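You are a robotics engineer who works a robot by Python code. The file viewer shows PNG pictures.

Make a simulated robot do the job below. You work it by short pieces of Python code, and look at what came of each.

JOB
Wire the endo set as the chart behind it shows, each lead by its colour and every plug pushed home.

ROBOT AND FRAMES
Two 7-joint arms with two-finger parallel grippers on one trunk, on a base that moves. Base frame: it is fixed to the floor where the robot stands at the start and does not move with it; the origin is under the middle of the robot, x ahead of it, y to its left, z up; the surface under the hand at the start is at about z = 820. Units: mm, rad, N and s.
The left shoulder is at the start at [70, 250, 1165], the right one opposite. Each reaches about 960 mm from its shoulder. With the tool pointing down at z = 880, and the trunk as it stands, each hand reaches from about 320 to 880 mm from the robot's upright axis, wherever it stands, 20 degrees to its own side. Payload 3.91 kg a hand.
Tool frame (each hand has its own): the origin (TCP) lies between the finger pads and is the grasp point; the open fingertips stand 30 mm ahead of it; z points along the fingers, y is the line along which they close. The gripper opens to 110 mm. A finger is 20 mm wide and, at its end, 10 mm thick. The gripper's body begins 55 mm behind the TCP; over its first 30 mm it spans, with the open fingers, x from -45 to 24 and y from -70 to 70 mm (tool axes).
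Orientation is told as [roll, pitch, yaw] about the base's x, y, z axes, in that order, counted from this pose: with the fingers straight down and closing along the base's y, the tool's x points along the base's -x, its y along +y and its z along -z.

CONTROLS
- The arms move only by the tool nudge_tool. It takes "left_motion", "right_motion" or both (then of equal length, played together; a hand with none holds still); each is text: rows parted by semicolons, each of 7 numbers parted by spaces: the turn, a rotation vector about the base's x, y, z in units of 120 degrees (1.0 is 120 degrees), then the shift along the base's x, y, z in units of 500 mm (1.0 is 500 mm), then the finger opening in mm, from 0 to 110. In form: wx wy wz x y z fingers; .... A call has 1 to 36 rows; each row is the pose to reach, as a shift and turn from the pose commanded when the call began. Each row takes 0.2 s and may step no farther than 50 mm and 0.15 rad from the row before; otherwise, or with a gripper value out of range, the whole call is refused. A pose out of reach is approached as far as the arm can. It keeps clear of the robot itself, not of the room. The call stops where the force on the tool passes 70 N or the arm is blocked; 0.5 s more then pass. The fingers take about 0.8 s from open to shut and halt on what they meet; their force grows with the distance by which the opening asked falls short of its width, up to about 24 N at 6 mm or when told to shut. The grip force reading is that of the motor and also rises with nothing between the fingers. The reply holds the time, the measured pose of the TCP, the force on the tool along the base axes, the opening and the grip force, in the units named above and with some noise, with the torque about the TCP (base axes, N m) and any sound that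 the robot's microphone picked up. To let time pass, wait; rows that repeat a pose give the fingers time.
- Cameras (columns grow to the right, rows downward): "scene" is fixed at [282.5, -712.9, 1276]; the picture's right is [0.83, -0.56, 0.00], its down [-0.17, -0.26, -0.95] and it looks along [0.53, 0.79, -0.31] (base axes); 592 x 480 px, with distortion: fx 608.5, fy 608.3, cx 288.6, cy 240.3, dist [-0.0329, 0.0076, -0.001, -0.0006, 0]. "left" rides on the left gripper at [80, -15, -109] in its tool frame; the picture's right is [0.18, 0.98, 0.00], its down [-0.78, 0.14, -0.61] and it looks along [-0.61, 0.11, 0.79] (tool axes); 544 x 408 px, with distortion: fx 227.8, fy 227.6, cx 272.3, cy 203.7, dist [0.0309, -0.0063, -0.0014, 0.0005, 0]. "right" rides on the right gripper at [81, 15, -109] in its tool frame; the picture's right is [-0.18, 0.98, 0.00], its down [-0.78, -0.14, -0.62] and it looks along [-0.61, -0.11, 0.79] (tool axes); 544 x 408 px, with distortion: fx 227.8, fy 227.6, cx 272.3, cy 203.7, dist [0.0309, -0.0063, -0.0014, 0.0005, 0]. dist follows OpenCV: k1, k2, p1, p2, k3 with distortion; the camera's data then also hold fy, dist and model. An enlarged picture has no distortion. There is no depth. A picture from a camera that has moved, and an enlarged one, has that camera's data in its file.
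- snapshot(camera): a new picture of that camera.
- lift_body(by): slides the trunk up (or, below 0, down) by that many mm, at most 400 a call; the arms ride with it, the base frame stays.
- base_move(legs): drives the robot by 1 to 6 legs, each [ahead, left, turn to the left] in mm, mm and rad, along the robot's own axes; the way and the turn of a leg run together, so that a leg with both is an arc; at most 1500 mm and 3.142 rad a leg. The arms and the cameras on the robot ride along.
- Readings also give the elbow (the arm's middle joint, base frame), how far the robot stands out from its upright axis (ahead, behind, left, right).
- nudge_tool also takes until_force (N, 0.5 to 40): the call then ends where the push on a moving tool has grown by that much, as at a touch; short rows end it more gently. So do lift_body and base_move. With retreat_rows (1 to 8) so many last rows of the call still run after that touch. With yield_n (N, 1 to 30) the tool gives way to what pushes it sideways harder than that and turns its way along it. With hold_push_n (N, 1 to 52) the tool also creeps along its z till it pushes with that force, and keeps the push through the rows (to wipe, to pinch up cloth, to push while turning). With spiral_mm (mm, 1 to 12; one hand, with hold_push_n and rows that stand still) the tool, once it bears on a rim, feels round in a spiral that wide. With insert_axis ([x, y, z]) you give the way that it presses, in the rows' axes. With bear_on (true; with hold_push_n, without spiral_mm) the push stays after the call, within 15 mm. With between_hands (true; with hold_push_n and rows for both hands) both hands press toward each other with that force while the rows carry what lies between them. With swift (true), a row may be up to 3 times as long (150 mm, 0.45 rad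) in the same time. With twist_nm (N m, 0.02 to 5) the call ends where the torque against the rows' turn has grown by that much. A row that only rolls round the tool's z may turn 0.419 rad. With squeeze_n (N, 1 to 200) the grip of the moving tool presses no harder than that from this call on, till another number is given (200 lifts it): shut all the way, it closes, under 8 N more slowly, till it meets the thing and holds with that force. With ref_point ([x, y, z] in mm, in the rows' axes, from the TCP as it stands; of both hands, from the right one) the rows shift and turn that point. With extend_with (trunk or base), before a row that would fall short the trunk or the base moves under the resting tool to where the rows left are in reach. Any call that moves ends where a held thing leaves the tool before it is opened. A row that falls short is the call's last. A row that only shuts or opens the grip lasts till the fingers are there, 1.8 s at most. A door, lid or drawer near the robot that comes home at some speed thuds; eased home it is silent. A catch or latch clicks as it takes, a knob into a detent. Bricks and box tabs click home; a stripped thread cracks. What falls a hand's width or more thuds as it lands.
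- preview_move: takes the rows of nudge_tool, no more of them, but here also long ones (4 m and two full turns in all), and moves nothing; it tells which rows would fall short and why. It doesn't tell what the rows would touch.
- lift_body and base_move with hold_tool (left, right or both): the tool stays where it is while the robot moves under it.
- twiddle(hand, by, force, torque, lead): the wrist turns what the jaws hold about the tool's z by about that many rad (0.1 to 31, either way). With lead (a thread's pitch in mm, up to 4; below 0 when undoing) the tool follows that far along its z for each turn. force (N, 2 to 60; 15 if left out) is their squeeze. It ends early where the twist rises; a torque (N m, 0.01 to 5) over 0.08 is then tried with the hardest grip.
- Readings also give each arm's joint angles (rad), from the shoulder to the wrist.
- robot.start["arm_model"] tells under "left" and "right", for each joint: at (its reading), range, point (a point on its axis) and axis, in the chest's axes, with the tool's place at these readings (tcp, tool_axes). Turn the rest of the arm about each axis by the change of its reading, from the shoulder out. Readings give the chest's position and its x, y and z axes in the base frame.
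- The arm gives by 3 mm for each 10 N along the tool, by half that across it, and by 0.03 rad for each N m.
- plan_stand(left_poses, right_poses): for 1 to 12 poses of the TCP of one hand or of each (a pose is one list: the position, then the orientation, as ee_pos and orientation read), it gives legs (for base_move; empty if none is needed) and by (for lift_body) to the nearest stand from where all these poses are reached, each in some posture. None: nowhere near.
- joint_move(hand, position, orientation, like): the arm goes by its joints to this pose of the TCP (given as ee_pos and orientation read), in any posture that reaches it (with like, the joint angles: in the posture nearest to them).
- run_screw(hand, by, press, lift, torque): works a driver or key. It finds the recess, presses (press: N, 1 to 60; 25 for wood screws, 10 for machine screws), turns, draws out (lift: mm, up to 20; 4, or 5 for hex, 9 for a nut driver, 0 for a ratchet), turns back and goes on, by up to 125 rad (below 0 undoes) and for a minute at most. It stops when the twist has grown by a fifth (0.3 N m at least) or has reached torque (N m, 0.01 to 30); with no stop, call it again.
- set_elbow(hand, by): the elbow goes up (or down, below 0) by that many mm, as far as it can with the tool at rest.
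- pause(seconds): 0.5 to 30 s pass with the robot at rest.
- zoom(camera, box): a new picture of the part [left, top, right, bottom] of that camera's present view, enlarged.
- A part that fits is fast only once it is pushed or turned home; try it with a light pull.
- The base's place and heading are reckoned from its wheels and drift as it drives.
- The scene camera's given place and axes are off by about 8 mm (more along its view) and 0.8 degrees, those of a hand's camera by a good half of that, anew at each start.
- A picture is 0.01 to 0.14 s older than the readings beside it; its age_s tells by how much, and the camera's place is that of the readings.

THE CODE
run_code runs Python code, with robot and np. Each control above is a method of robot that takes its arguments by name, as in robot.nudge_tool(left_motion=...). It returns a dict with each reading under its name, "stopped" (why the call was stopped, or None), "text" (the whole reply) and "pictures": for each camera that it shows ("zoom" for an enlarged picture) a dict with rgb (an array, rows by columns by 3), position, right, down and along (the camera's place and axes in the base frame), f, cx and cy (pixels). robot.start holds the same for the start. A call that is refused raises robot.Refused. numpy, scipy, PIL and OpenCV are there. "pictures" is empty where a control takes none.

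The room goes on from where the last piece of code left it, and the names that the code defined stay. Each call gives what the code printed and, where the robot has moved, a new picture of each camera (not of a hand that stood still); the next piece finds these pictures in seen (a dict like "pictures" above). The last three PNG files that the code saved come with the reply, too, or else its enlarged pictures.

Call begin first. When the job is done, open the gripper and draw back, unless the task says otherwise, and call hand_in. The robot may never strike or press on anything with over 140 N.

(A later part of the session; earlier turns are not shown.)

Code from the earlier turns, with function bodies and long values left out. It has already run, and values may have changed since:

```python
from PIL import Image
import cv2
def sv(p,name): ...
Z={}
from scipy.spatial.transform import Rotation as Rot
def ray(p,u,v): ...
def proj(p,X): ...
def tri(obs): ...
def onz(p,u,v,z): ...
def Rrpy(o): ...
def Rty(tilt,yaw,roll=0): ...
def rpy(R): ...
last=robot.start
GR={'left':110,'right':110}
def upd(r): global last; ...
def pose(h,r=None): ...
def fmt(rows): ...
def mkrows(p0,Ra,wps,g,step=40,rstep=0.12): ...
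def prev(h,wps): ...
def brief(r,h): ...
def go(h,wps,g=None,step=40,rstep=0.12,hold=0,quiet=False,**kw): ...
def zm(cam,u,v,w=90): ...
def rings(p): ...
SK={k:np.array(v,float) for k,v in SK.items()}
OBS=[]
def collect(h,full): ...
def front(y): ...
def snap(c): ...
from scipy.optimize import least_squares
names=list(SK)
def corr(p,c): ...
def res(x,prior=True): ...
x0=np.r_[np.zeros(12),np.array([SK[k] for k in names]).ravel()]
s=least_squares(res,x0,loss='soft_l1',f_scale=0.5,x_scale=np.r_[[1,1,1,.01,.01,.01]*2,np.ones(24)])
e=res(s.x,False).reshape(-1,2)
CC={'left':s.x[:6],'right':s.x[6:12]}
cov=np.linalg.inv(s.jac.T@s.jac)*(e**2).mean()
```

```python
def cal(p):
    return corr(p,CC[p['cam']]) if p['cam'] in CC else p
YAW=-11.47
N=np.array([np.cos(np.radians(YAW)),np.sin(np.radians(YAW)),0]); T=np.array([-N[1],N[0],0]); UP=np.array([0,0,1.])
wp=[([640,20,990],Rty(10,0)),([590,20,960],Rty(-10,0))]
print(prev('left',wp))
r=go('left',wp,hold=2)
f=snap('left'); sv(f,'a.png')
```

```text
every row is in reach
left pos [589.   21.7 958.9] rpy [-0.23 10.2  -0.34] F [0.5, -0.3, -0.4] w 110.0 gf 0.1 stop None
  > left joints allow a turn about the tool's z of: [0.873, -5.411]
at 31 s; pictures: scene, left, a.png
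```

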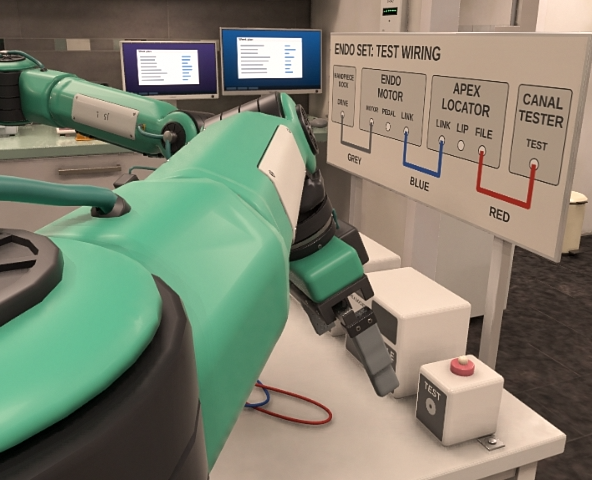

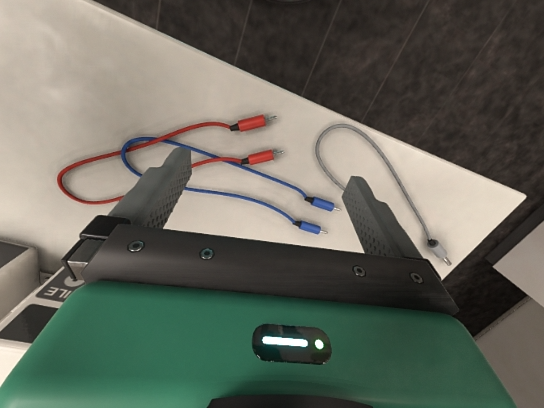

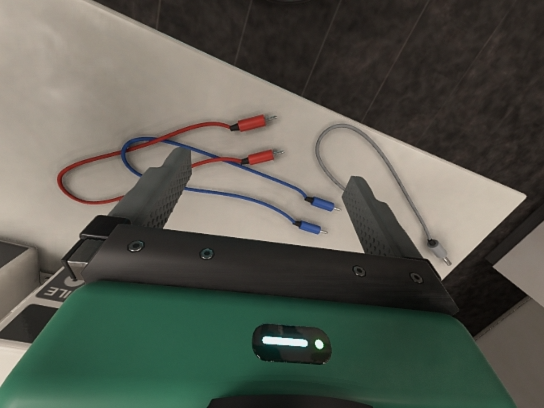

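```python
def projv(p,X):
    d=X-p['position'];z=d@p['along'];x=d@p['right']/z;y=d@p['down']/z
    if 'dist' in p:
        k1,k2,p1,p2,k3=p['dist'];r2=x*x+y*y;s=1+k1*r2+k2*r2*r2
        x,y=x*s+2*p1*x*y+p2*(r2+2*x*x),y*s+p1*(r2+2*y*y)+2*p2*x*y
    return p['cx']+p['f']*x,p['cy']+p.get('fy',p['f'])*y
def plane(p,C,ex,ey,hw,hh,sc,grid=10,lab=None):
    # picture right = ex, picture up = ey
    W,H=int(2*hw*sc),int(2*hh*sc)
    a=(np.arange(W)-W/2)/sc;b=-(np.arange(H)-H/2)/sc
    X=np.array(C,float)+a[None,:,None]*np.array(ex)+b[:,None,None]*np.array(ey)
    u,v=projv(p,X)
    im=cv2.remap(p['rgb'],u.astype(np.float32),v.astype(np.float32),cv2.INTER_CUBIC)
    if grid:
        ov=im.copy()
        for g in np.arange(-(hw//grid)*grid,hw+.1,grid):
            x=int(round(W/2+g*sc));cv2.line(ov,(x,0),(x,H),(0,255,0) if g==0 else (0,255,255),1);cv2.putText(im,'%d'%g,(x+2,12),0,0.35,(255,255,0),1);cv2.putText(ov,'%d'%g,(x+2,12),0,0.35,(255,255,0),1)
        for g in np.arange(-(hh//grid)*grid,hh+.1,grid):
            y=int(round(H/2-g*sc));cv2.line(ov,(0,y),(W,y),(0,255,0) if g==0 else (0,255,255),1);cv2.putText(im,'%d'%g,(2,y-2),0,0.35,(255,255,0),1);cv2.putText(ov,'%d'%g,(2,y-2),0,0.35,(255,255,0),1)
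        im=cv2.addWeighted(im,0.7,ov,0.3,0)
    return im
def top(p,C,hw=50,hh=40,sc=7,grid=10): return plane(p,C,[0,-1,0],[1,0,0],hw,hh,sc,grid)
def si(im,n): Image.fromarray(im).save(n)
Z['red']=cal(zm('left',255,140)); sv(Z['red'],'a.png')
Z['blue']=cal(zm('left',315,215)); sv(Z['blue'],'b.png')
Z['x']=cal(zm('left',150,160)); sv(Z['x'],'c.png')
```

```text
at 31 s; pictures: a.png, b.png, c.png
```

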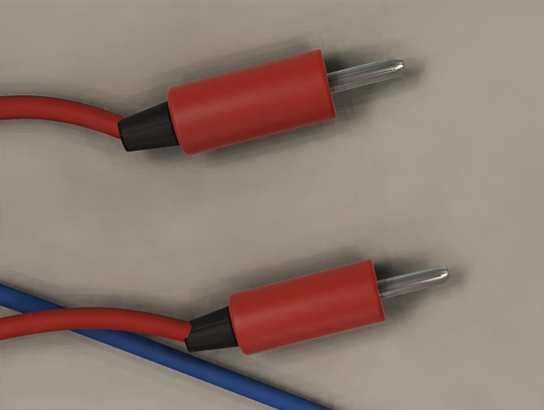

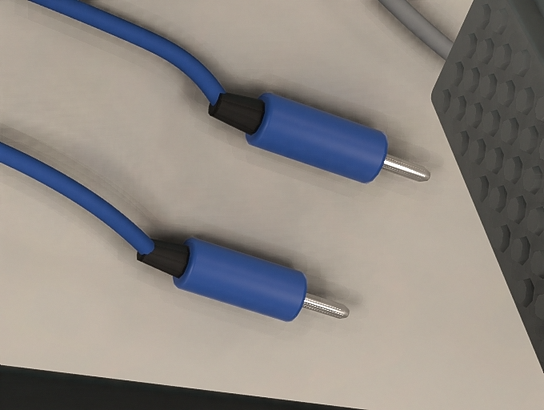

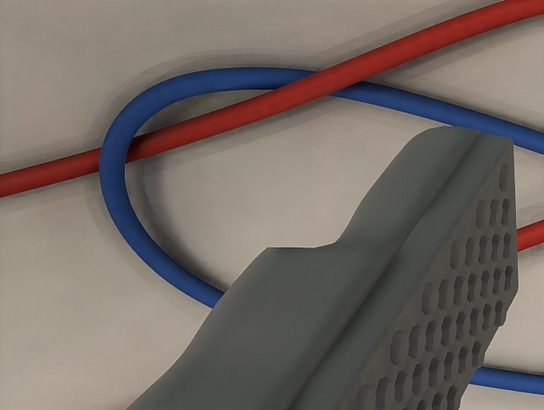

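```python
wp=[([620,60,940],Rty(5,60))]
print(prev('left',wp))
r=go('left',wp,hold=2); print(r['left_joint angles'],r['left_elbow'])
f=cal(snap('left'))
for nm,X,fn in [('red2',[570,15,827],'a.png'),('blue2',[665,105,827],'b.png'),('grey2',[705,280,827],'c.png')]:
    uv=proj(f,X);print(uv)
    Z[nm]=cal(zm('left',*uv,w=110)); sv(Z[nm],fn)
```

```text
every row is in reach
left pos [621.5  57.1 941.9] rpy [ 0.06 -5.33 60.16] F [-0.7, 0.5, 0.3] w 110.0 gf 0.1 stop None
  > left joints allow a turn about the tool's z of: [2.094, -3.84]
[1.709, 0.351, -1.855, 1.56, -1.511, 1.393, -0.902] [447.6, 369.8, 1213.5]
[312.22  48.79]
[247.89 170.74]
[267.6  258.56]
at 33 s; pictures: scene, left, a.png, b.png, c.png
```

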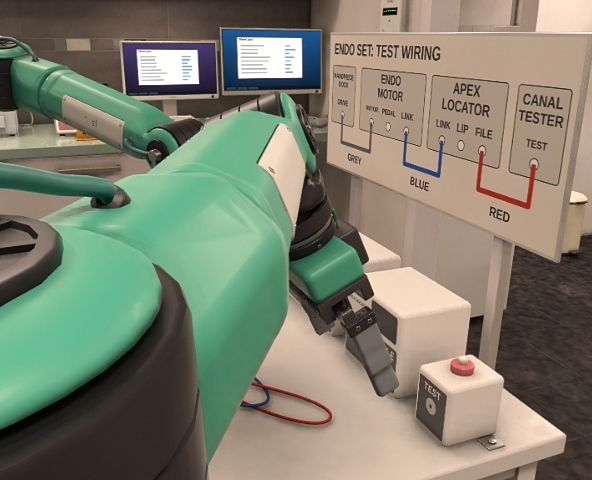

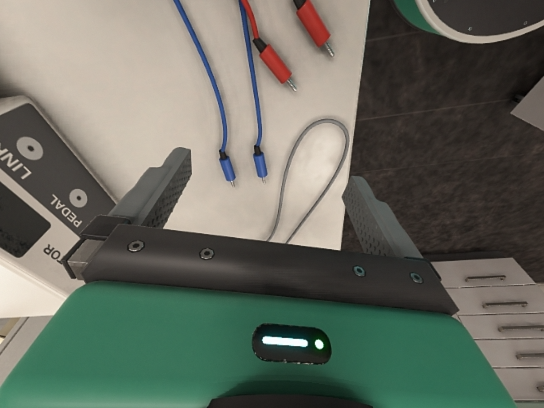

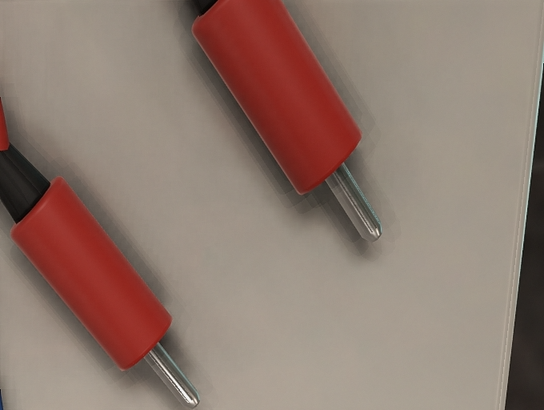

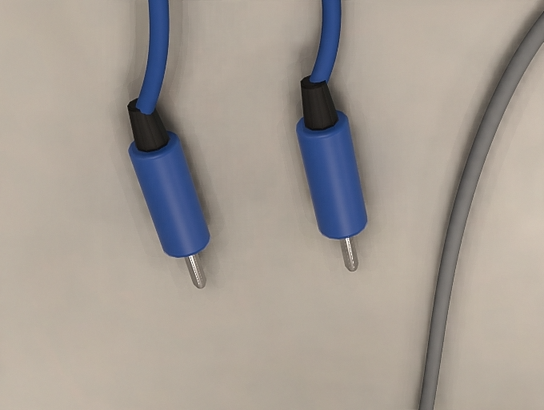

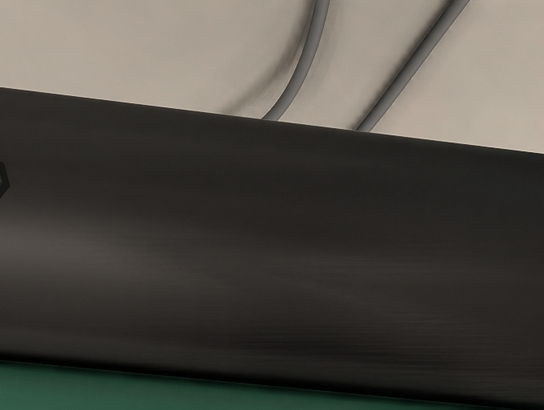

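```python
print('red1 tip',tri([(Z['red'],404,65),(Z['red2'],376,240)]))
print('red2 tip',tri([(Z['red'],449,272),(Z['red2'],197,407)]))
print('blue1 tip',tri([(Z['blue'],431,177),(Z['blue2'],353,271)]))
print('blue2 tip',tri([(Z['blue'],349,313),(Z['blue2'],201,288)]))
si(top(Z['red'],[580,15,827],50,40),'a.png')
si(top(Z['blue'],[665,100,827],50,40),'b.png')
AM=robot.start['arm_model']
def fk(h,q,allp=False):
    m=AM[h];R=np.eye(3);t=np.zeros(3);pts=[]
    for i in range(7):
        a=np.array(m['axis'][i]);a=a/np.linalg.norm(a);P=np.array(m['point'][i])
        pts.append(R@P+t)
        Ri=Rot.from_rotvec(a*(q[i]-m['at'][i])).as_matrix()
        t=t+R@(P-Ri@P);R=R@Ri
    p=R@np.array(m['tcp'])+t;Rt=R@np.array(m['tool_axes']).T
    C=np.array(last['chest position']);A=np.array(last['chest axes']).T
    if allp: return C+A@p,A@Rt,[C+A@x for x in pts]
    return C+A@p,A@Rt
for h in('left','right'):
    p,R=fk(h,last[h+'_joint angles']);print(p,pose(h)[0],np.degrees(Rot.from_matrix(R@pose(h)[1].T).as_rotvec()))
def ik(h,p,R,q0,dz=0,w=0.3):
    lo,hi=np.array(AM[h]['range']).T
    def f(q):
        pp,RR=fk(h,q)
        return np.r_[pp+[0,0,dz]-p,200*Rot.from_matrix(RR@R.T).as_rotvec(),w*(q-q0), 30*np.maximum(0,0.25-(q-lo)),30*np.maximum(0,0.25-(hi-q))]
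    s=least_squares(f,np.clip(q0,lo+1e-3,hi-1e-3),bounds=(lo,hi))
    return s.x,np.linalg.norm(s.fun[:6]),np.minimum(s.x-lo,hi-s.x).min()
for h in('left','right'):
  q0=np.array(last[h+'_joint angles'])
  for nm,p,R in [('red',[565,0,850],Rty(25,115)),('blue',[660,90,850],Rty(25,80)),('TEST',SK['TEST']-30*N+[0,0,20],Rty(25,YAW)),('LINKA',SK['LINKA']-30*N+[0,0,20],Rty(25,YAW))]:
    q,e,m=ik(h,np.array(p),R,q0);print(h,nm,q,round(e,1),round(m,2),fk(h,q,True)[2][3])
```

```text
red1 tip (array([555.83,  25.5 , 829.64]), array([0.43, 0.43]))
red2 tip (array([589.96,  40.42, 830.24]), array([0.54, 0.54]))
blue1 tip (array([654.5 , 130.43, 826.6 ]), array([0.82, 0.82]))
blue2 tip (array([692.36, 123.22, 826.25]), array([0.69, 0.69]))
[616.23  57.58 944.35] [621.5  57.1 941.9] [-0.02 -0.13 -0.04]
[ 596.02 -330.64 1022.96] [ 600.  -330.3 1021.2] [-0.03 -0.17 -0.  ]
left red [ 1.59  0.03 -2.01  1.31 -1.38  1.59  0.1 ] 0.0 0.42 [ 470.89  242.51 1168.92]
left blue [ 1.61  0.17 -2.04  1.29 -1.66  1.49 -0.6 ] 0.0 0.52 [ 467.75  297.73 1174.66]
left TEST [ 1.36 -0.4  -1.57  0.6  -2.1   1.04 -2.24] 40.2 0.0 [ 422.71   73.11 1093.54]
left LINKA [ 1.54 -0.1  -1.93  0.82 -1.69  0.97 -2.3 ] 0.0 0.3 [ 466.06  188.99 1149.21]
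right red [ 1.96  0.13 -2.57  1.84 -1.99  0.08 -3.  ] 77.6 0.0 [ 444.94 -295.25 1304.21]
right blue [ 1.71  0.09 -2.2   1.44 -1.57  0.52 -3.  ] 46.4 0.0 [ 468.08 -272.73 1212.17]
right TEST [ 1.44  0.72 -1.68  1.45 -2.03  1.13 -2.08] 0.0 0.83 [ 380.84 -501.87 1126.73]
right LINKA [ 1.44  0.29 -1.67  1.16 -2.04  1.21 -1.95] 0.0 0.69 [ 456.11 -346.72 1116.42]
at 33 s; pictures: a.png, b.png
```

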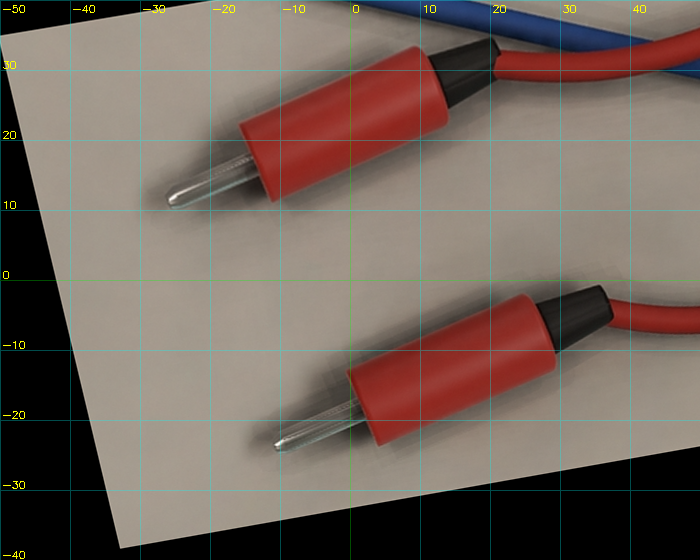

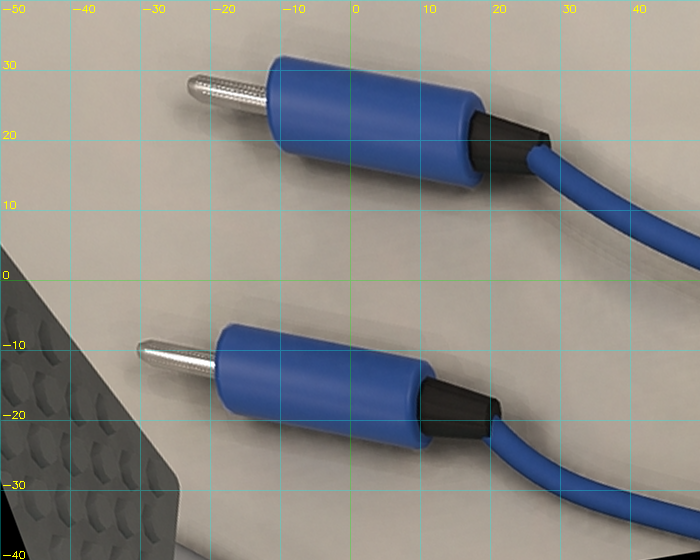

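```python
def rel(p,R,b):
    Rz=Rot.from_euler('z',b[2],degrees=True).as_matrix()
    return Rz.T@(np.array(p,float)-[b[0],b[1],0]),Rz.T@R
tg=[('R1',[568,0,852],Rty(20,115)),('B',[660,90,852],Rty(20,80)),('G',[700,270,852],Rty(20,45))]+[(k,SK[k]-23*N+[0,0,24],Rty(20,YAW)) for k in('TEST','FILE','LINKM','DRIVE')]
q0=np.array(last['left_joint angles'])
for b in [(0,0,-20),(60,-150,0),(80,-80,-11.5),(60,-60,-15),(100,-120,-11.5)]:
    print(b)
    for nm,p,R in tg:
        q,e,m=ik('left',*rel(p,R,b),q0);print('   ',nm,q,round(e,1),round(m,2))
print(last['text'])
```

```text
(0, 0, -20)
    R1 [ 1.66  0.55 -2.07  1.71 -1.43  1.45  0.31] 0.0 0.5
    B [ 1.66  0.72 -2.07  1.66 -1.7   1.44 -0.43] 0.0 0.49
    G [ 1.7   1.15 -2.11  1.76 -1.96  1.23 -1.27] 0.0 0.46
    TEST [ 1.54 -0.04 -1.92  0.76 -1.64  1.12 -2.1 ] 0.0 0.36
    FILE [ 1.59  0.22 -1.95  1.06 -1.69  1.08 -2.06] 0.0 0.62
    LINKM [ 1.64  0.63 -1.98  1.32 -1.71  1.   -2.21] 0.0 0.58
    DRIVE [ 1.59  0.98 -1.91  1.23 -1.61  0.95 -2.69] 0.0 0.31
(60, -150, 0)
    R1 [ 1.65  0.46 -2.05  1.8  -1.53  1.47  0.18] 0.0 0.52
    B [ 1.66  0.6  -2.07  1.69 -1.76  1.4  -0.61] 0.0 0.5
    G [ 1.7   0.94 -2.12  1.63 -1.91  1.1  -1.52] 0.0 0.45
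    TEST [ 1.59 -0.1  -1.93  1.1  -1.71  1.08 -2.05] 0.0 0.3
    FILE [ 1.62  0.12 -1.94  1.26 -1.73  1.04 -2.1 ] 0.0 0.52
    LINKM [ 1.61  0.47 -1.94  1.34 -1.69  0.97 -2.4 ] 0.0 0.61
    DRIVE [ 1.49  0.72 -1.74  1.05 -1.57  1.   -2.99] 1.9 0.01
(80, -80, -11.5)
    R1 [ 1.66  0.56 -2.07  1.94 -1.51  1.44  0.4 ] 0.0 0.5
    B [ 1.67  0.75 -2.08  1.88 -1.78  1.45 -0.38] 0.0 0.49
    G [ 1.7   1.2  -2.11  1.9  -2.03  1.22 -1.32] 0.0 0.45
    TEST [ 1.62  0.02 -1.96  1.22 -1.74  1.11 -1.85] 0.0 0.42
    FILE [ 1.65  0.25 -1.99  1.41 -1.78  1.06 -1.87] 0.0 0.58
    LINKM [ 1.69  0.66 -2.03  1.57 -1.79  0.98 -2.12] 0.0 0.54
    DRIVE [ 1.62  1.02 -1.94  1.41 -1.64  0.94 -2.69] 0.0 0.31
(60, -60, -15)
    R1 [ 1.67  0.59 -2.07  1.9  -1.5   1.44  0.39] 0.0 0.49
    B [ 1.67  0.78 -2.08  1.85 -1.76  1.45 -0.38] 0.0 0.48
    G [ 1.7   1.23 -2.1   1.88 -2.03  1.23 -1.3 ] 0.0 0.46
    TEST [ 1.61  0.05 -1.95  1.15 -1.72  1.11 -1.88] 0.0 0.45
    FILE [ 1.65  0.28 -1.98  1.36 -1.76  1.07 -1.9 ] 0.0 0.58
    LINKM [ 1.68  0.69 -2.03  1.54 -1.78  0.98 -2.12] 0.0 0.54
    DRIVE [ 1.62  1.05 -1.94  1.39 -1.64  0.94 -2.68] 0.0 0.32
(100, -120, -11.5)
    R1 [ 1.66  0.67 -2.08  2.05 -1.57  1.45  0.41] 0.0 0.47
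    B [ 1.68  0.87 -2.09  1.97 -1.83  1.46 -0.4 ] 0.0 0.47
    G [ 1.68  1.32 -2.08  1.93 -2.07  1.22 -1.39] 0.0 0.49
    TEST [ 1.65  0.13 -1.98  1.4  -1.78  1.1  -1.76] 0.0 0.53
    FILE [ 1.68  0.35 -2.01  1.56 -1.82  1.06 -1.81] 0.0 0.55
    LINKM [ 1.71  0.77 -2.06  1.68 -1.83  0.97 -2.11] 0.0 0.51
    DRIVE [ 1.63  1.11 -1.94  1.46 -1.64  0.93 -2.75] 0.0 0.25
time_s: 33.1
left_ee_pos: [621.5, 57.1, 941.9]
left_orientation: [0.001, -0.093, 1.05]
left_contact_force: [-0.7, 0.5, 0.3]
left_mean force: [0.08, 0.16, -0.09]
left_torque: [0.0, -0.01, 0.04]
left_gripper_width: 110.0
left_gripper_force: 0.1
left_joint angles: [1.709, 0.351, -1.855, 1.56, -1.511, 1.393, -0.902]
left_elbow: [447.6, 369.8, 1213.5]
right_ee_pos: [600.0, -330.3, 1021.2]
right_orientation: [0.001, -0.439, -0.197]
right_contact_force: [1.5, -0.1, -0.5]
right_mean force: [0.29, 0.31, -0.25]
right_torque: [-0.01, 0.04, -0.02]
right_gripper_width: 110.3
right_gripper_force: 0.1
right_joint angles: [1.662, 1.082, -1.611, 1.998, -1.916, 1.398, -1.998]
right_elbow: [273.3, -591.0, 1189.2]
left joints allow a turn about the tool's z of: [2.094, -3.84]
trunk travel left (down, up): [-601.0, 339.0]
robot x, y, heading: [-0.2, -2.0, -0.0]
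stands out: [686.0, 290.0, 446.0, 669.0]
chest position: [4.8, -1.7, 1169.0]
chest axes: [[1.0, 0.0, -0.0041], [0.0, 1.0, 0.0012], [0.0041, -0.0012, 1.0]]
at 33 s; pictures: none, as the robot has not moved
```

```python
r=go('left',[([560,150,990],Rty(15,20))])
r=go('right',[([570,-250,1020],Rty(25,0))])
r=upd(robot.set_elbow(hand='right',by=-170)); brief(r,'right'); print(r['right_elbow'],r['right_joint angles'])
r=upd(robot.base_move(legs=[[80,-70,0],[0,0,-0.21]])); print(r['text'])
```

```text
left pos [559.2 152.5 990.1] rpy [ -0.06 -14.84  20.05] F [0.0, -0.4, -0.6] w 110.0 gf 0.1 stop None
  > left joints allow a turn about the tool's z of: [1.396, -4.538]
right pos [ 569.1 -246.7 1019.2] rpy [ -0.17 -25.04   0.17] F [0.2, 0.0, 0.1] w 110.3 gf 0.1 stop None
  > right joints allow a turn about the tool's z of: [5.061, -1.047]
right pos [ 569.5 -246.9 1019.1] rpy [  0.06 -24.75   0.06] F [-0.2, -0.3, -1.4] w 110.3 gf 0.1 stop None
[317.8, -528.0, 1015.8] [0.977, 0.799, -0.747, 2.108, -2.161, 1.843, -2.21]
time_s: 39.9
left_ee_pos: [657.5, -33.8, 990.2]
left_orientation: [0.001, -0.259, 0.144]
left_contact_force: [0.0, 1.0, 0.0]
left_torque: [-0.03, -0.04, 0.0]
left_gripper_width: 110.0
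left_gripper_force: 0.0
left_joint angles: [1.878, 0.649, -1.915, 1.991, -1.672, 1.356, -1.449]
left_elbow: [555.7, 319.8, 1259.9]
right_ee_pos: [584.1, -429.5, 1018.9]
right_orientation: [-0.003, -0.437, -0.205]
right_contact_force: [0.7, -0.4, 0.9]
right_torque: [-0.01, -0.02, 0.03]
right_gripper_width: 110.3
right_gripper_force: 0.1
right_joint angles: [0.979, 0.801, -0.75, 2.108, -2.161, 1.843, -2.208]
right_elbow: [281.6, -651.7, 1016.0]
trunk travel left (down, up): [-601.0, 339.0]
robot x, y, heading: [83.3, -66.6, -0.209]
stands out: [597.0, 290.0, 554.0, 612.0]
chest position: [83.6, -69.2, 1164.2]
chest axes: [[0.9784, -0.2066, -0.0038], [0.2066, 0.9784, 0.0005], [0.0036, -0.0013, 1.0]]
at 40 s; pictures: scene, right, left
```

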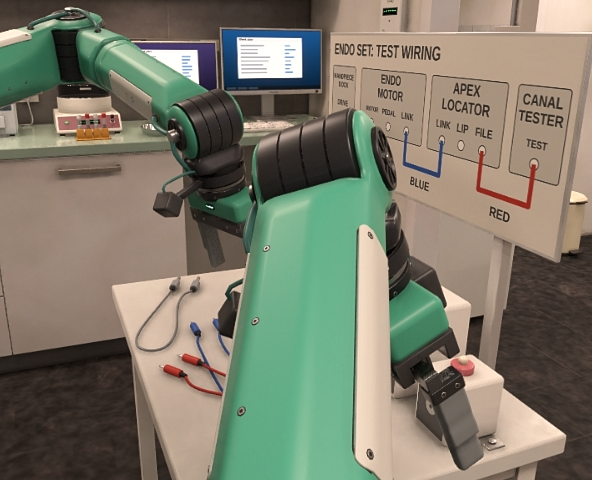

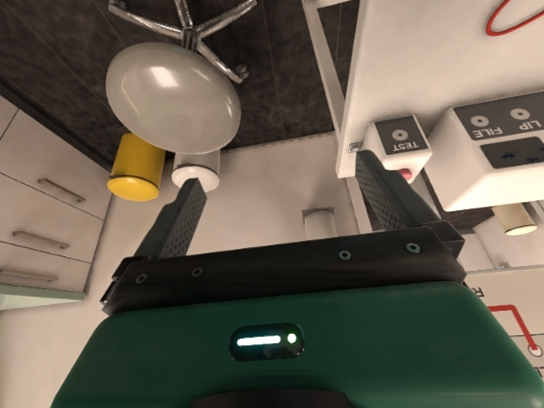

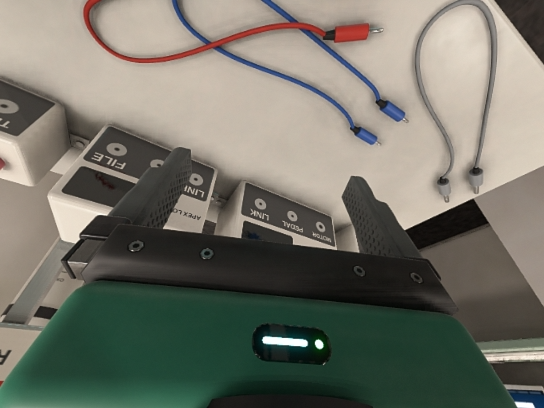

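```python
OBS0=OBS; OBS=[]
print(collect('left',cal(snap('left'))),collect('right',cal(snap('right'))))
for wp in ([([690,-60,945],Rty(25,-11))],[([670,-170,945],Rty(25,-20))],[([700,60,945],Rty(25,-11))]):
    r=go('left',wp,hold=2); print(collect('left',cal(snap('left'))))
SK0={k:v.copy() for k,v in SK.items()}
def tf(x,P): return Rot.from_euler('z',x[3]).apply(P-[800,0,859])+[800,0,859]+x[:3]
def res2(x):
    out=[]
    for h,k,p,rg in OBS:
        q=corr(p,CC[h]);X=tf(x,SK0[k])
        out+=list((proj(q,X)-rg[:2])/q['f']*((X-q['position'])@q['along']))
    return np.array(out)
s=least_squares(res2,np.zeros(4),loss='soft_l1',f_scale=0.5,x_scale=[1,1,1,.01]);print(s.x[:3],np.degrees(s.x[3]),res2(s.x).std())
for (h,k,p,rg),ee in zip(OBS,res2(s.x).reshape(-1,2)): print(h,k,p['position'],ee)
DR=s.x
```

```text
['FILE', 'LINKM', 'MOTOR', 'PEDAL'] ['FILE', 'LIP', 'TEST']
left pos [690.4 -60.1 944.1] rpy [ -0.06 -25.1  -10.77] F [0.2, -0.3, 0.4] w 110.0 gf 0.0 stop None
  > left joints allow a turn about the tool's z of: [1.396, -5.411]
['DRIVE', 'LINKA', 'LINKM', 'LIP', 'MOTOR', 'TEST']
left pos [ 670.2 -170.7  946.6] rpy [  0.23 -24.69 -20.11] F [-0.3, 0.4, 0.0] w 110.0 gf 0.1 stop None
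  > left joints allow a turn about the tool's z of: [1.396, -5.411]
['FILE', 'LINKM', 'LIP', 'PEDAL']
left pos [699.6  59.1 943.8] rpy [ -0.57 -25.1  -11.06] F [0.7, -0.5, 0.2] w 110.0 gf 0.0 stop None
  > left joints allow a turn about the tool's z of: [1.222, -5.061]
['DRIVE', 'FILE', 'LINKM', 'LIP', 'MOTOR', 'PEDAL']
[-0.84  0.98 -0.6 ] -0.4003869400032752 0.5013275201827229
left FILE [ 555.2  -63.3 1074.9] [ 0.36 -0.6 ]
left PEDAL [ 555.2  -63.3 1074.9] [0.14 0.46]
left LINKM [ 555.2  -63.3 1074.9] [0.25 0.36]
left MOTOR [ 555.2  -63.3 1074.9] [0.1  0.64]
right TEST [ 471.5 -391.2 1083. ] [ 1.23 -0.5 ]
right FILE [ 471.5 -391.2 1083. ] [-0.41  0.38]
right LIP [ 471.5 -391.2 1083. ] [-0.72  0.49]
left TEST [ 571.5  -50.6 1008.1] [-1.37  0.08]
left LIP [ 571.5  -50.6 1008.1] [-0.68  0.32]
left LINKA [ 571.5  -50.6 1008.1] [-0.12  0.38]
left LINKM [ 571.5  -50.6 1008.1] [-0.15  0.75]
left MOTOR [ 571.5  -50.6 1008.1] [0.35 0.84]
left DRIVE [ 571.5  -50.6 1008.1] [0.62 0.87]
left LIP [ 553.7 -143.6 1011. ] [-0.36 -0.28]
left FILE [ 553.7 -143.6 1011. ] [-0.55 -0.18]
left LIP [ 553.7 -143.6 1011. ] [-0.36 -0.26]
left PEDAL [ 553.7 -143.6 1011. ] [-0.33 -0.21]
left LINKM [ 553.7 -143.6 1011. ] [-0.37 -0.1 ]
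left LIP [ 580.5   69.2 1008.5] [ 0.47 -0.5 ]
left FILE [ 580.5   69.2 1008.5] [ 0.26 -0.45]
left PEDAL [ 580.5   69.2 1008.5] [ 0.49 -0.29]
left LINKM [ 580.5   69.2 1008.5] [ 0.51 -0.22]
left MOTOR [ 580.5   69.2 1008.5] [ 0.46 -0.22]
left DRIVE [ 580.5   69.2 1008.5] [-0.01 -0.29]
at 45 s; pictures: scene, left, 166_zoom.png, 167_zoom.png, 168_zoom.png
```

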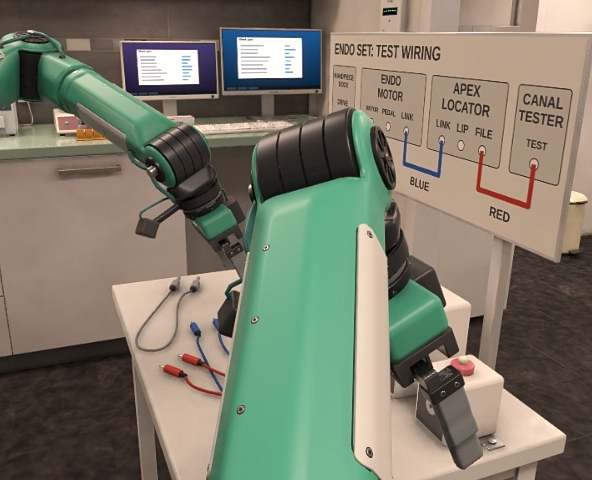

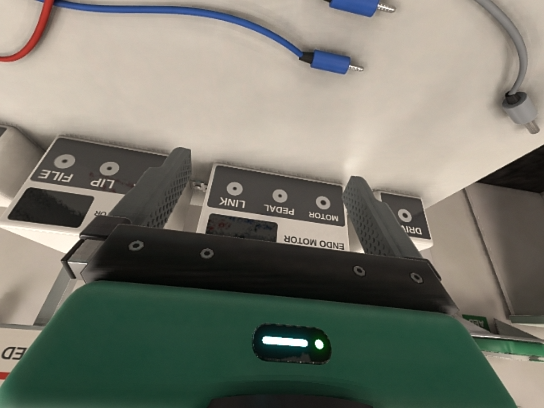

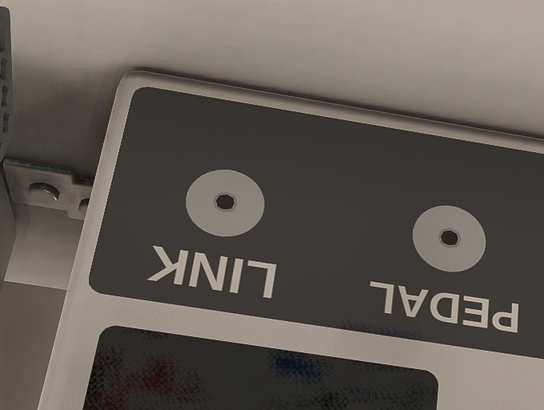

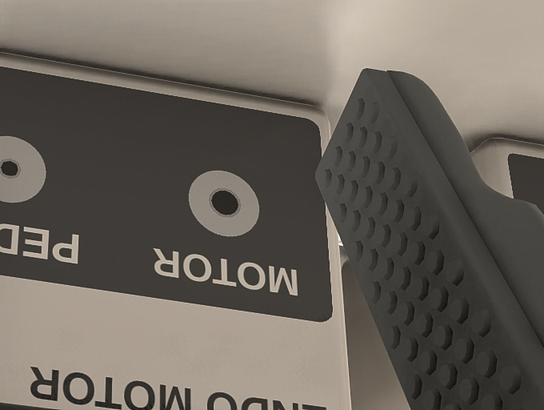

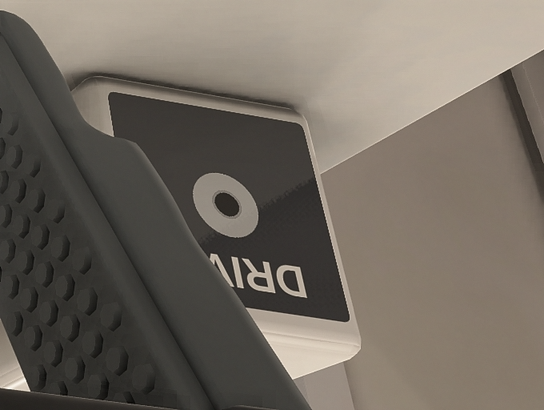

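```python
for k in SK: SK[k]=tf(DR,SK0[k])
YAW=-11.47+np.degrees(DR[3])
N=np.array([np.cos(np.radians(YAW)),np.sin(np.radians(YAW)),0]); T=np.array([-N[1],N[0],0])
MT={}
for h in('left','right'):
    p=robot.start['pictures'][h];P,R=pose(h,robot.start)
    M=np.array([p['right'],p['down'],p['along']]).T;U,_,Vt=np.linalg.svd(M);M=U@Vt
    t=R.T@(p['position']-P);Mr=R.T@M
    MT[h]=(t+Mr@CC[h][:3],Mr@Rot.from_rotvec(CC[h][3:]).as_matrix());print(h,t,MT[h][0])
def toolof(p):
    t,Mr=MT[p['cam']];M=np.array([p['right'],p['down'],p['along']]).T
    R=M@Mr.T;return p['position']-R@t,R
def intool(p):
    t,Mr=MT[p['cam']];q=dict(p);q['position']=t;q['right'],q['down'],q['along']=Mr.T;return q
def dirv(y): return np.array([np.cos(np.radians(y)),np.sin(np.radians(y)),0])
c=tf(DR,np.array([602,16,827.]))
wp=[([640,30,950],Rty(20,50)),(c-10*dirv(114)+[0,0,75],Rty(20,114))]
print(prev('left',wp))
r=go('left',wp,g=20,hold=3)
f=cal(snap('left')); print(toolof(f)[0])
z=cal(zm('left',265,170,w=120)); q=intool(z); im=z['rgb'].copy()
for sy in(-1,1):
    pts=np.array([proj(q,[x,sy*r['left_gripper_width']/2,zz]) for x,zz in[(10,-10),(10,30),(-10,30),(-10,-10)]])
    cv2.polylines(im,[np.round(pts*16).astype(np.int32)],False,(0,255,0),1,cv2.LINE_AA,4)
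si(im,'a.png')
si(plane(q,[0,r['left_gripper_width']/2,15],[-1,0,0],[0,0,-1],20,25,10,5),'b.png')
```

```text
left [  79.69  -14.09 -109.29] [  81.58  -14.32 -111.66]
right [  78.81   13.7  -108.22] [  84.24    9.45 -110.96]
every row is in reach
left pos [604.1  10.8 901.6] rpy [  0.17 -20.23 114.02] F [0.0, 0.8, 0.5] w 19.5 gf 0.0 stop None
  > left joints allow a turn about the tool's z of: [3.316, -2.618]
[606.01  10.36 900.69]
at 50 s; pictures: scene, left, a.png, b.png
```

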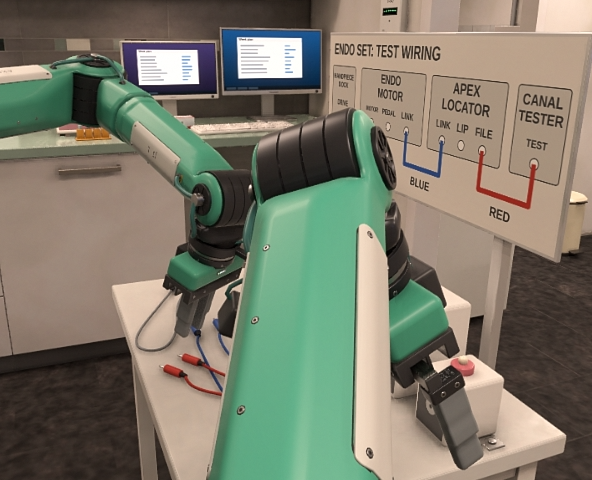

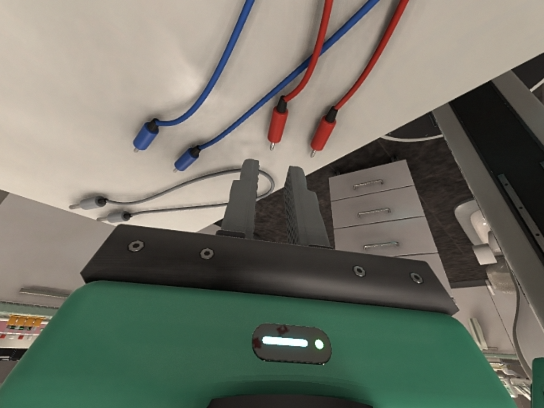

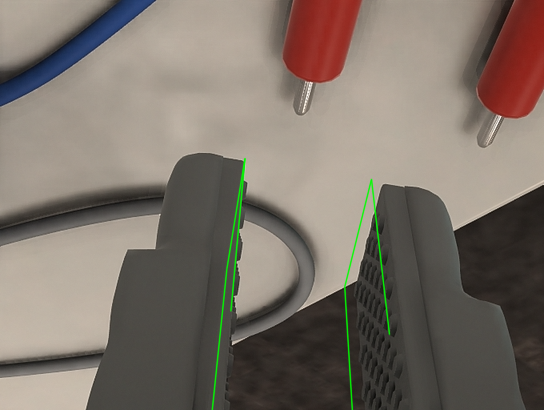

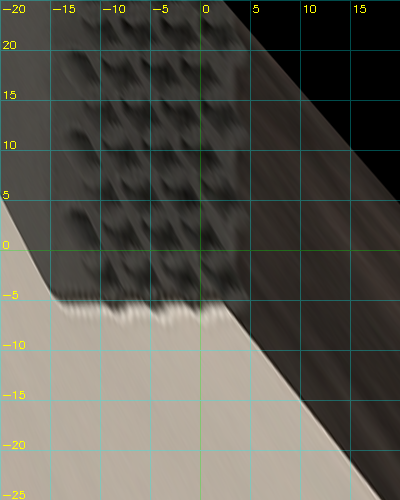

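```python
acc={'left':[],'right':[]}
for i in range(8):
    r=upd(robot.pause(seconds=0.5))
    for h in acc:
        p=snap(h);P,R=pose(h,r)
        M=np.array([p['right'],p['down'],p['along']]).T;U,_,Vt=np.linalg.svd(M);M=U@Vt
        acc[h].append(np.r_[R.T@(p['position']-P),Rot.from_matrix(R.T@M).as_rotvec(),P,p['position']])
for h in acc:
    A=np.array(acc[h]);print(h,A.mean(0),A.std(0),np.degrees(A.std(0)[3:6]))
    t=A.mean(0)[:3];Mr=Rot.from_rotvec(A.mean(0)[3:6]).as_matrix()
    MT[h]=(t+Mr@CC[h][:3],Mr@Rot.from_rotvec(CC[h][3:]).as_matrix());print(MT[h][0]);print(np.round(Mr.T*1000))
f=cal(snap('left'))
z=cal(zm('left',*proj(f,c-10*dirv(114)),w=110)); sv(z,'a.png')
si(plane(z,[c[0],c[1],826.5],dirv(24),dirv(114),40,40,8,5),'b.png');print(c)
```

```text
left [  81.22  -16.17 -108.82   -0.55   -0.46    1.34  604.1    10.88  901.6   665.3   -86.5   975.59] [0.04 0.02 0.03 0.   0.   0.   0.   0.04 0.   0.   0.   0.03] [0. 0. 0.]
[  83.11  -16.41 -111.18]
[[ 179.  984.   -1.]
 [-775.  141. -616.]
 [-605.  111.  788.]]
right [  79.93   14.41 -109.36   -0.48   -0.58    1.68  585.1  -429.1  1018.39  471.9  -390.51 1083.6 ] [0.01 0.03 0.03 0.   0.   0.   0.   0.   0.03 0.   0.03 0.  ] [0. 0. 0.]
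[  85.36   10.15 -112.09]
[[-179.  984.   -2.]
 [-777. -142. -614.]
 [-604. -109.  789.]]
[601.28  18.36 826.4 ]
at 54 s; pictures: scene, a.png, b.png
```

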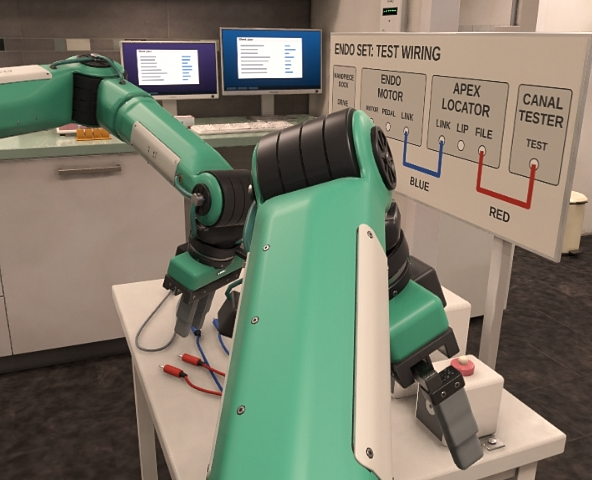

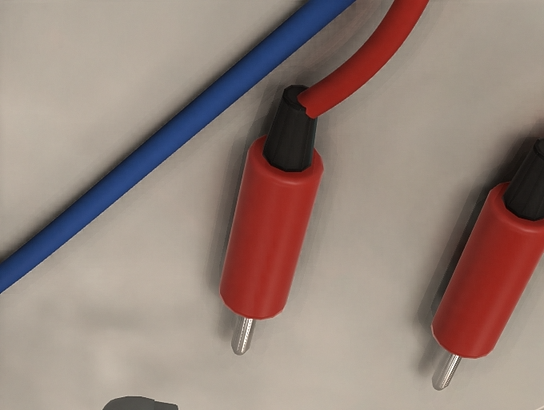

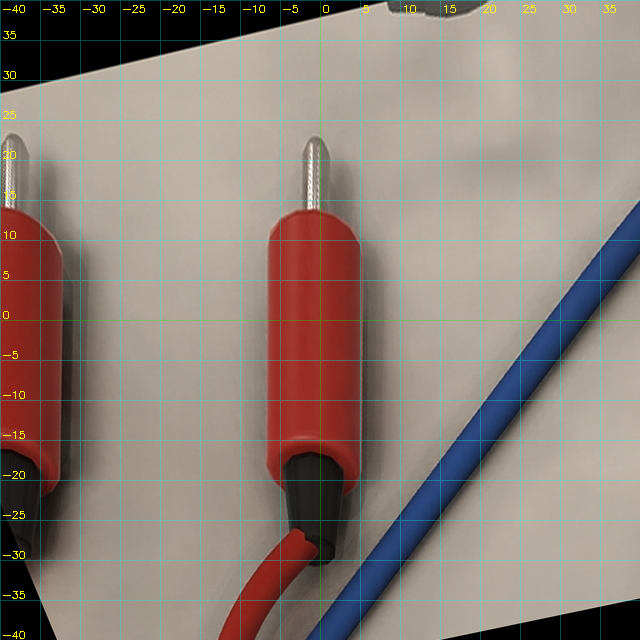

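```python
zA=z
for h,t in (('left',np.array([80.0,-14.8,-109.2])),('right',np.array([80.6,14.8,-109.2]))):
    p=robot.start['pictures'][h]
    s_=-1 if h=='left' else 1
    al=np.array([-0.6045,-s_*0.1095,0.789]);al/=np.linalg.norm(al)
    rt=np.cross(al,[0,0,1.]);rt/=np.linalg.norm(rt)
    if rt[1]<0: rt=-rt
    dn=np.cross(al,rt);Mr=np.array([rt,dn,al]).T;print(Mr.T)
    MT[h]=(t+Mr@CC[h][:3],Mr@Rot.from_rotvec(CC[h][3:]).as_matrix());print(MT[h][0])
def tcp(h): return toolof(cal(snap(h)))
def mv(h,p,R,**kw):
    # absolute move, measured from the camera-derived pose
    Pc,Rc=tcp(h);P,Rr=pose(h)
    return go(h,[(P+(np.array(p)-Pc),R@Rc.T@Rr)],**kw)
def rel(h,d,rv=(0,0,0),n=None,g=None,hold=0,quiet=False,**kw):
    if g is not None: GR[h]=g
    d=np.array(d,float);rv=np.array(rv,float)
    n=n or max(1,int(np.ceil(max(np.linalg.norm(d)/30,np.linalg.norm(rv)/7))))
    rows=[list(rv*i/n/120)+list(d*i/n/500)+[GR[h]] for i in range(1,n+1)]
    rows+=[rows[-1]]*hold
    r=upd(getattr(robot,'nudge_tool')(**{h+'_motion':fmt(rows)},**kw))
    if not quiet or r['stopped']: brief(r,h)
    return r
d=dirv(114);l=dirv(24)
P,R=tcp('left');print(P,np.degrees(rpy(R)))
tgt=c-7*d-0.8*l;tgt[2]=870
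r=rel('left',tgt-P,n=3,hold=2)
f=cal(snap('left'));P,R=toolof(f);print(P,np.degrees(rpy(R)))
z=cal(zm('left',*proj(f,c),w=130)); sv(z,'a.png')
si(plane(z,[c[0],c[1],826.5],l,d,40,40,8,5),'b.png')
```

```text
[[ 0.18  0.98 -0.  ]
 [-0.78  0.14 -0.61]
 [-0.6   0.11  0.79]]
[  81.88  -15.03 -111.56]
[[-0.18  0.98  0.  ]
 [-0.78 -0.14 -0.61]
 [-0.6  -0.11  0.79]]
[  86.03   10.54 -111.94]
[605.5   10.46 900.99] [  0.23 -20.3  113.98]
left pos [603.6  12.5 870.2] rpy [  0.23 -20.28 113.96] F [-0.2, 0.0, 0.0] w 19.5 gf 0.1 stop None
  > left joints allow a turn about the tool's z of: [3.316, -2.618]
[603.11  13.04 870.08] [  0.29 -20.29 114.03]
at 55 s; pictures: scene, left, a.png, b.png
```

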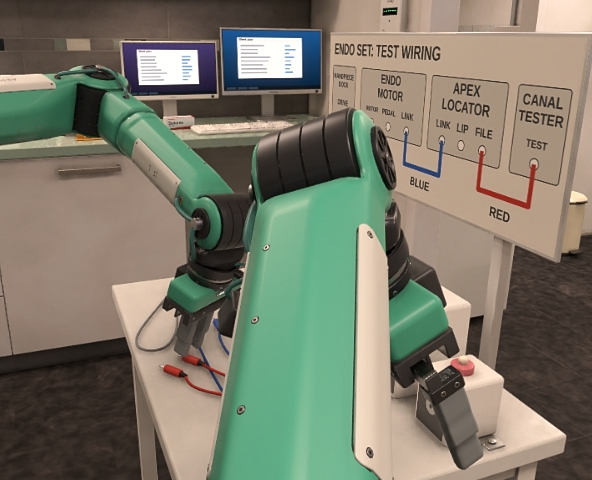

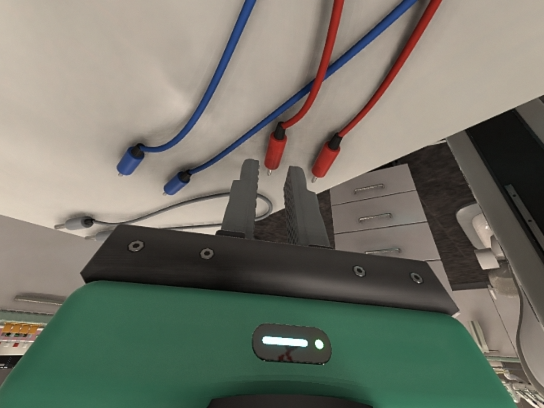

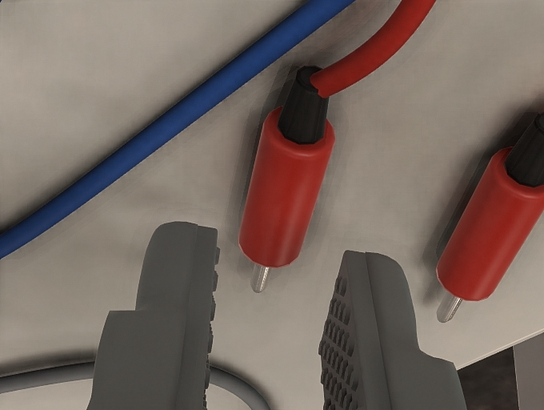

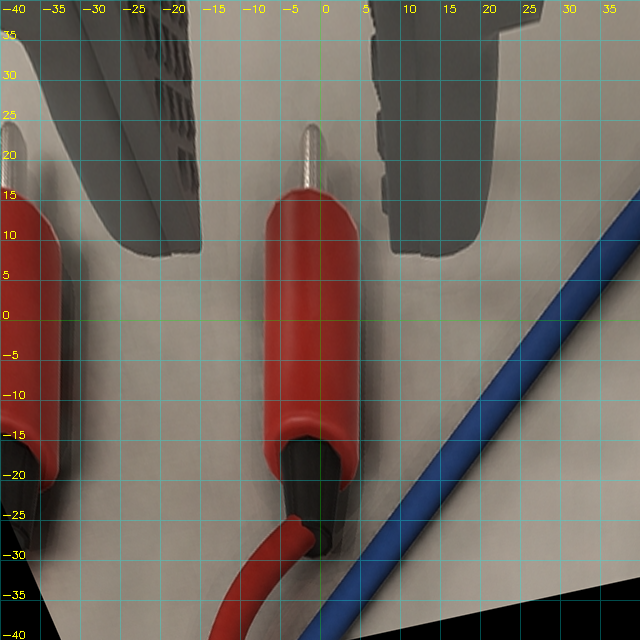

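```python
r=rel('left',[0,0,-12]-0.5*l,n=4,hold=1,until_force=3)
r=rel('left',[0,0,-10],n=14,until_force=2.5)
print(r['text'])
f=cal(snap('left'));P,R=toolof(f);print(P,np.degrees(rpy(R)))
z=cal(zm('left',*proj(f,c),w=130)); sv(z,'a.png')
si(plane(z,[c[0],c[1],826.5],l,d,40,40,8,5),'b.png')
```

```text
left pos [602.8  10.9 858.3] rpy [  0.23 -20.17 113.96] F [-0.2, -0.3, 0.0] w 19.5 gf 0.1 stop None
  > left joints allow a turn about the tool's z of: [3.316, -2.618]
left pos [602.5  11.6 851.6] rpy [  0.23 -20.17 113.85] F [-0.3, 0.3, 0.2] w 19.5 gf 0.1 stop stopped in row 13 (left hand): the force on the tool changed by as much as was asked; the commanded pose now lies on the row's line, as far along as the tool got
  > left joints allow a turn about the tool's z of: [3.316, -2.618]
  > stopped in row 13 (left hand): the force on the tool changed by as much as was asked; the commanded pose now lies on the row's line, as far along as the tool got
time_s: 59.6
left_ee_pos: [602.5, 11.6, 851.6]
left_orientation: [0.004, -0.352, 1.987]
left_contact_force: [-0.3, 0.3, 0.2]
left_torque: [-0.03, 0.01, -0.02]
left_gripper_width: 19.5
left_gripper_force: 0.1
left_joint angles: [1.585, 0.593, -1.957, 1.855, -1.555, 1.539, 0.312]
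left_elbow: [575.1, 295.2, 1166.2]
right_ee_pos: [585.1, -428.7, 1018.2]
right_orientation: [-0.003, -0.437, -0.205]
right_contact_force: [0.8, -0.5, -0.1]
right_torque: [0.0, 0.05, -0.01]
right_gripper_width: 110.3
right_gripper_force: 0.2
right_joint angles: [0.974, 0.803, -0.754, 2.11, -2.166, 1.836, -2.208]
right_elbow: [280.2, -648.0, 1016.3]
left joints allow a turn about the tool's z of: [3.316, -2.618]
trunk travel left (down, up): [-604.0, 336.0]
robot x, y, heading: [83.3, -66.6, -0.209]
stands out: [602.0, 290.0, 536.0, 613.0]
chest position: [83.5, -69.0, 1168.3]
chest axes: [[0.9785, -0.206, -0.0039], [0.206, 0.9785, 0.0004], [0.0037, -0.0012, 1.0]]
stopped in row 13 (left hand): the force on the tool changed by as much as was asked; the commanded pose now lies on the row's line, as far along as the tool got
[600.86  11.85 851.57] [  0.15 -20.3  113.96]
at 60 s; pictures: scene, left, a.png, b.png
```

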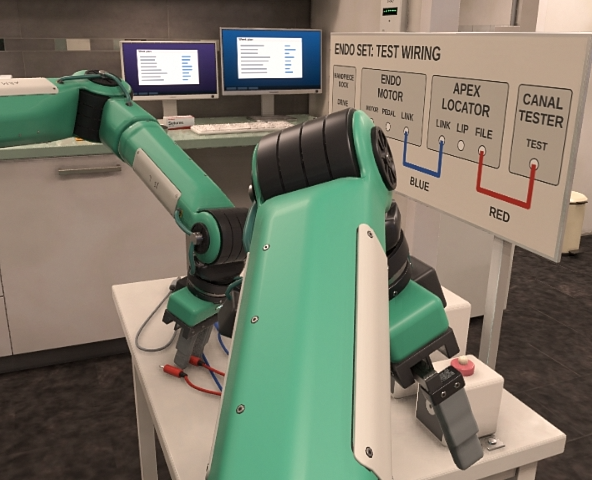

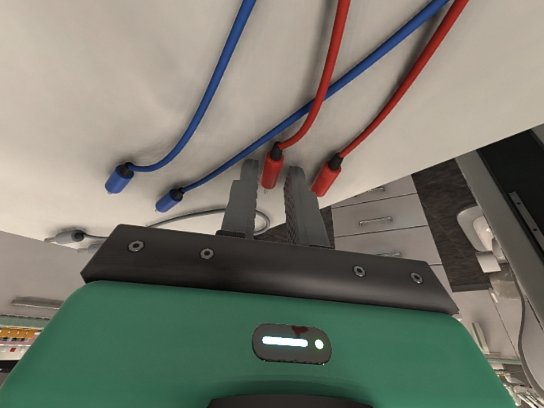

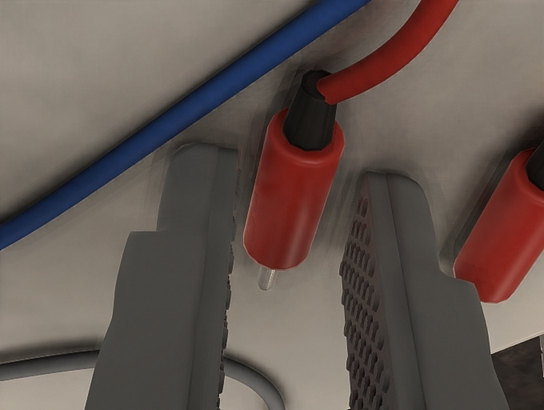

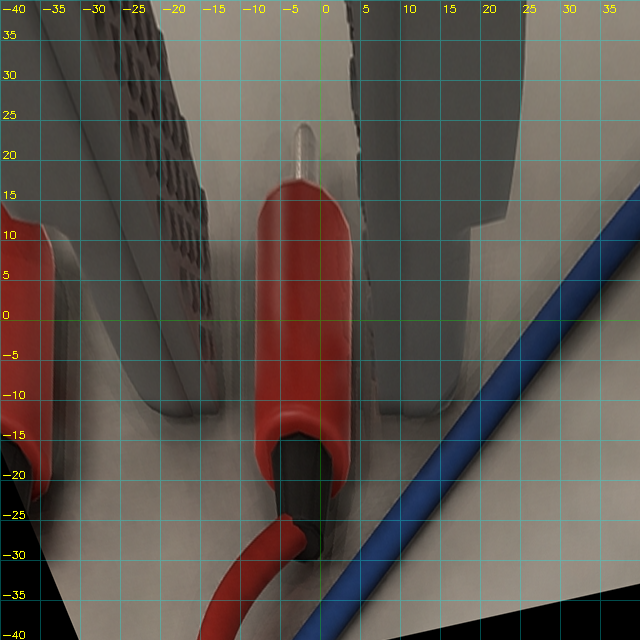

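```python
r=rel('left',-6.5*d+0.8*l+[0,0,0.4],n=3,hold=1)
f=cal(snap('left'));P,R=toolof(f);print(P,(P-c)@d,(P-c)@l)
z=cal(zm('left',272,170,w=100)); sv(z,'a.png')
r=rel('left',[0,0,0],n=1,g=0,hold=4)
z=cal(zm('left',272,170,w=100)); sv(z,'b.png')
```

```text
left pos [604.3   6.  851.8] rpy [  0.29 -20.34 113.96] F [0.8, 0.6, -0.1] w 19.5 gf 0.0 stop None
  > left joints allow a turn about the tool's z of: [3.142, -2.618]
[604.45   5.64 852.56] -12.909488528019757 -2.2790438817102374
left pos [604.4   5.9 852. ] rpy [  0.34 -20.34 113.9 ] F [-0.3, -0.6, -1.0] w 10.6 gf 23.9 stop None
  > left joints allow a turn about the tool's z of: [3.142, -2.618]
at 62 s; pictures: scene, left, a.png, b.png
```

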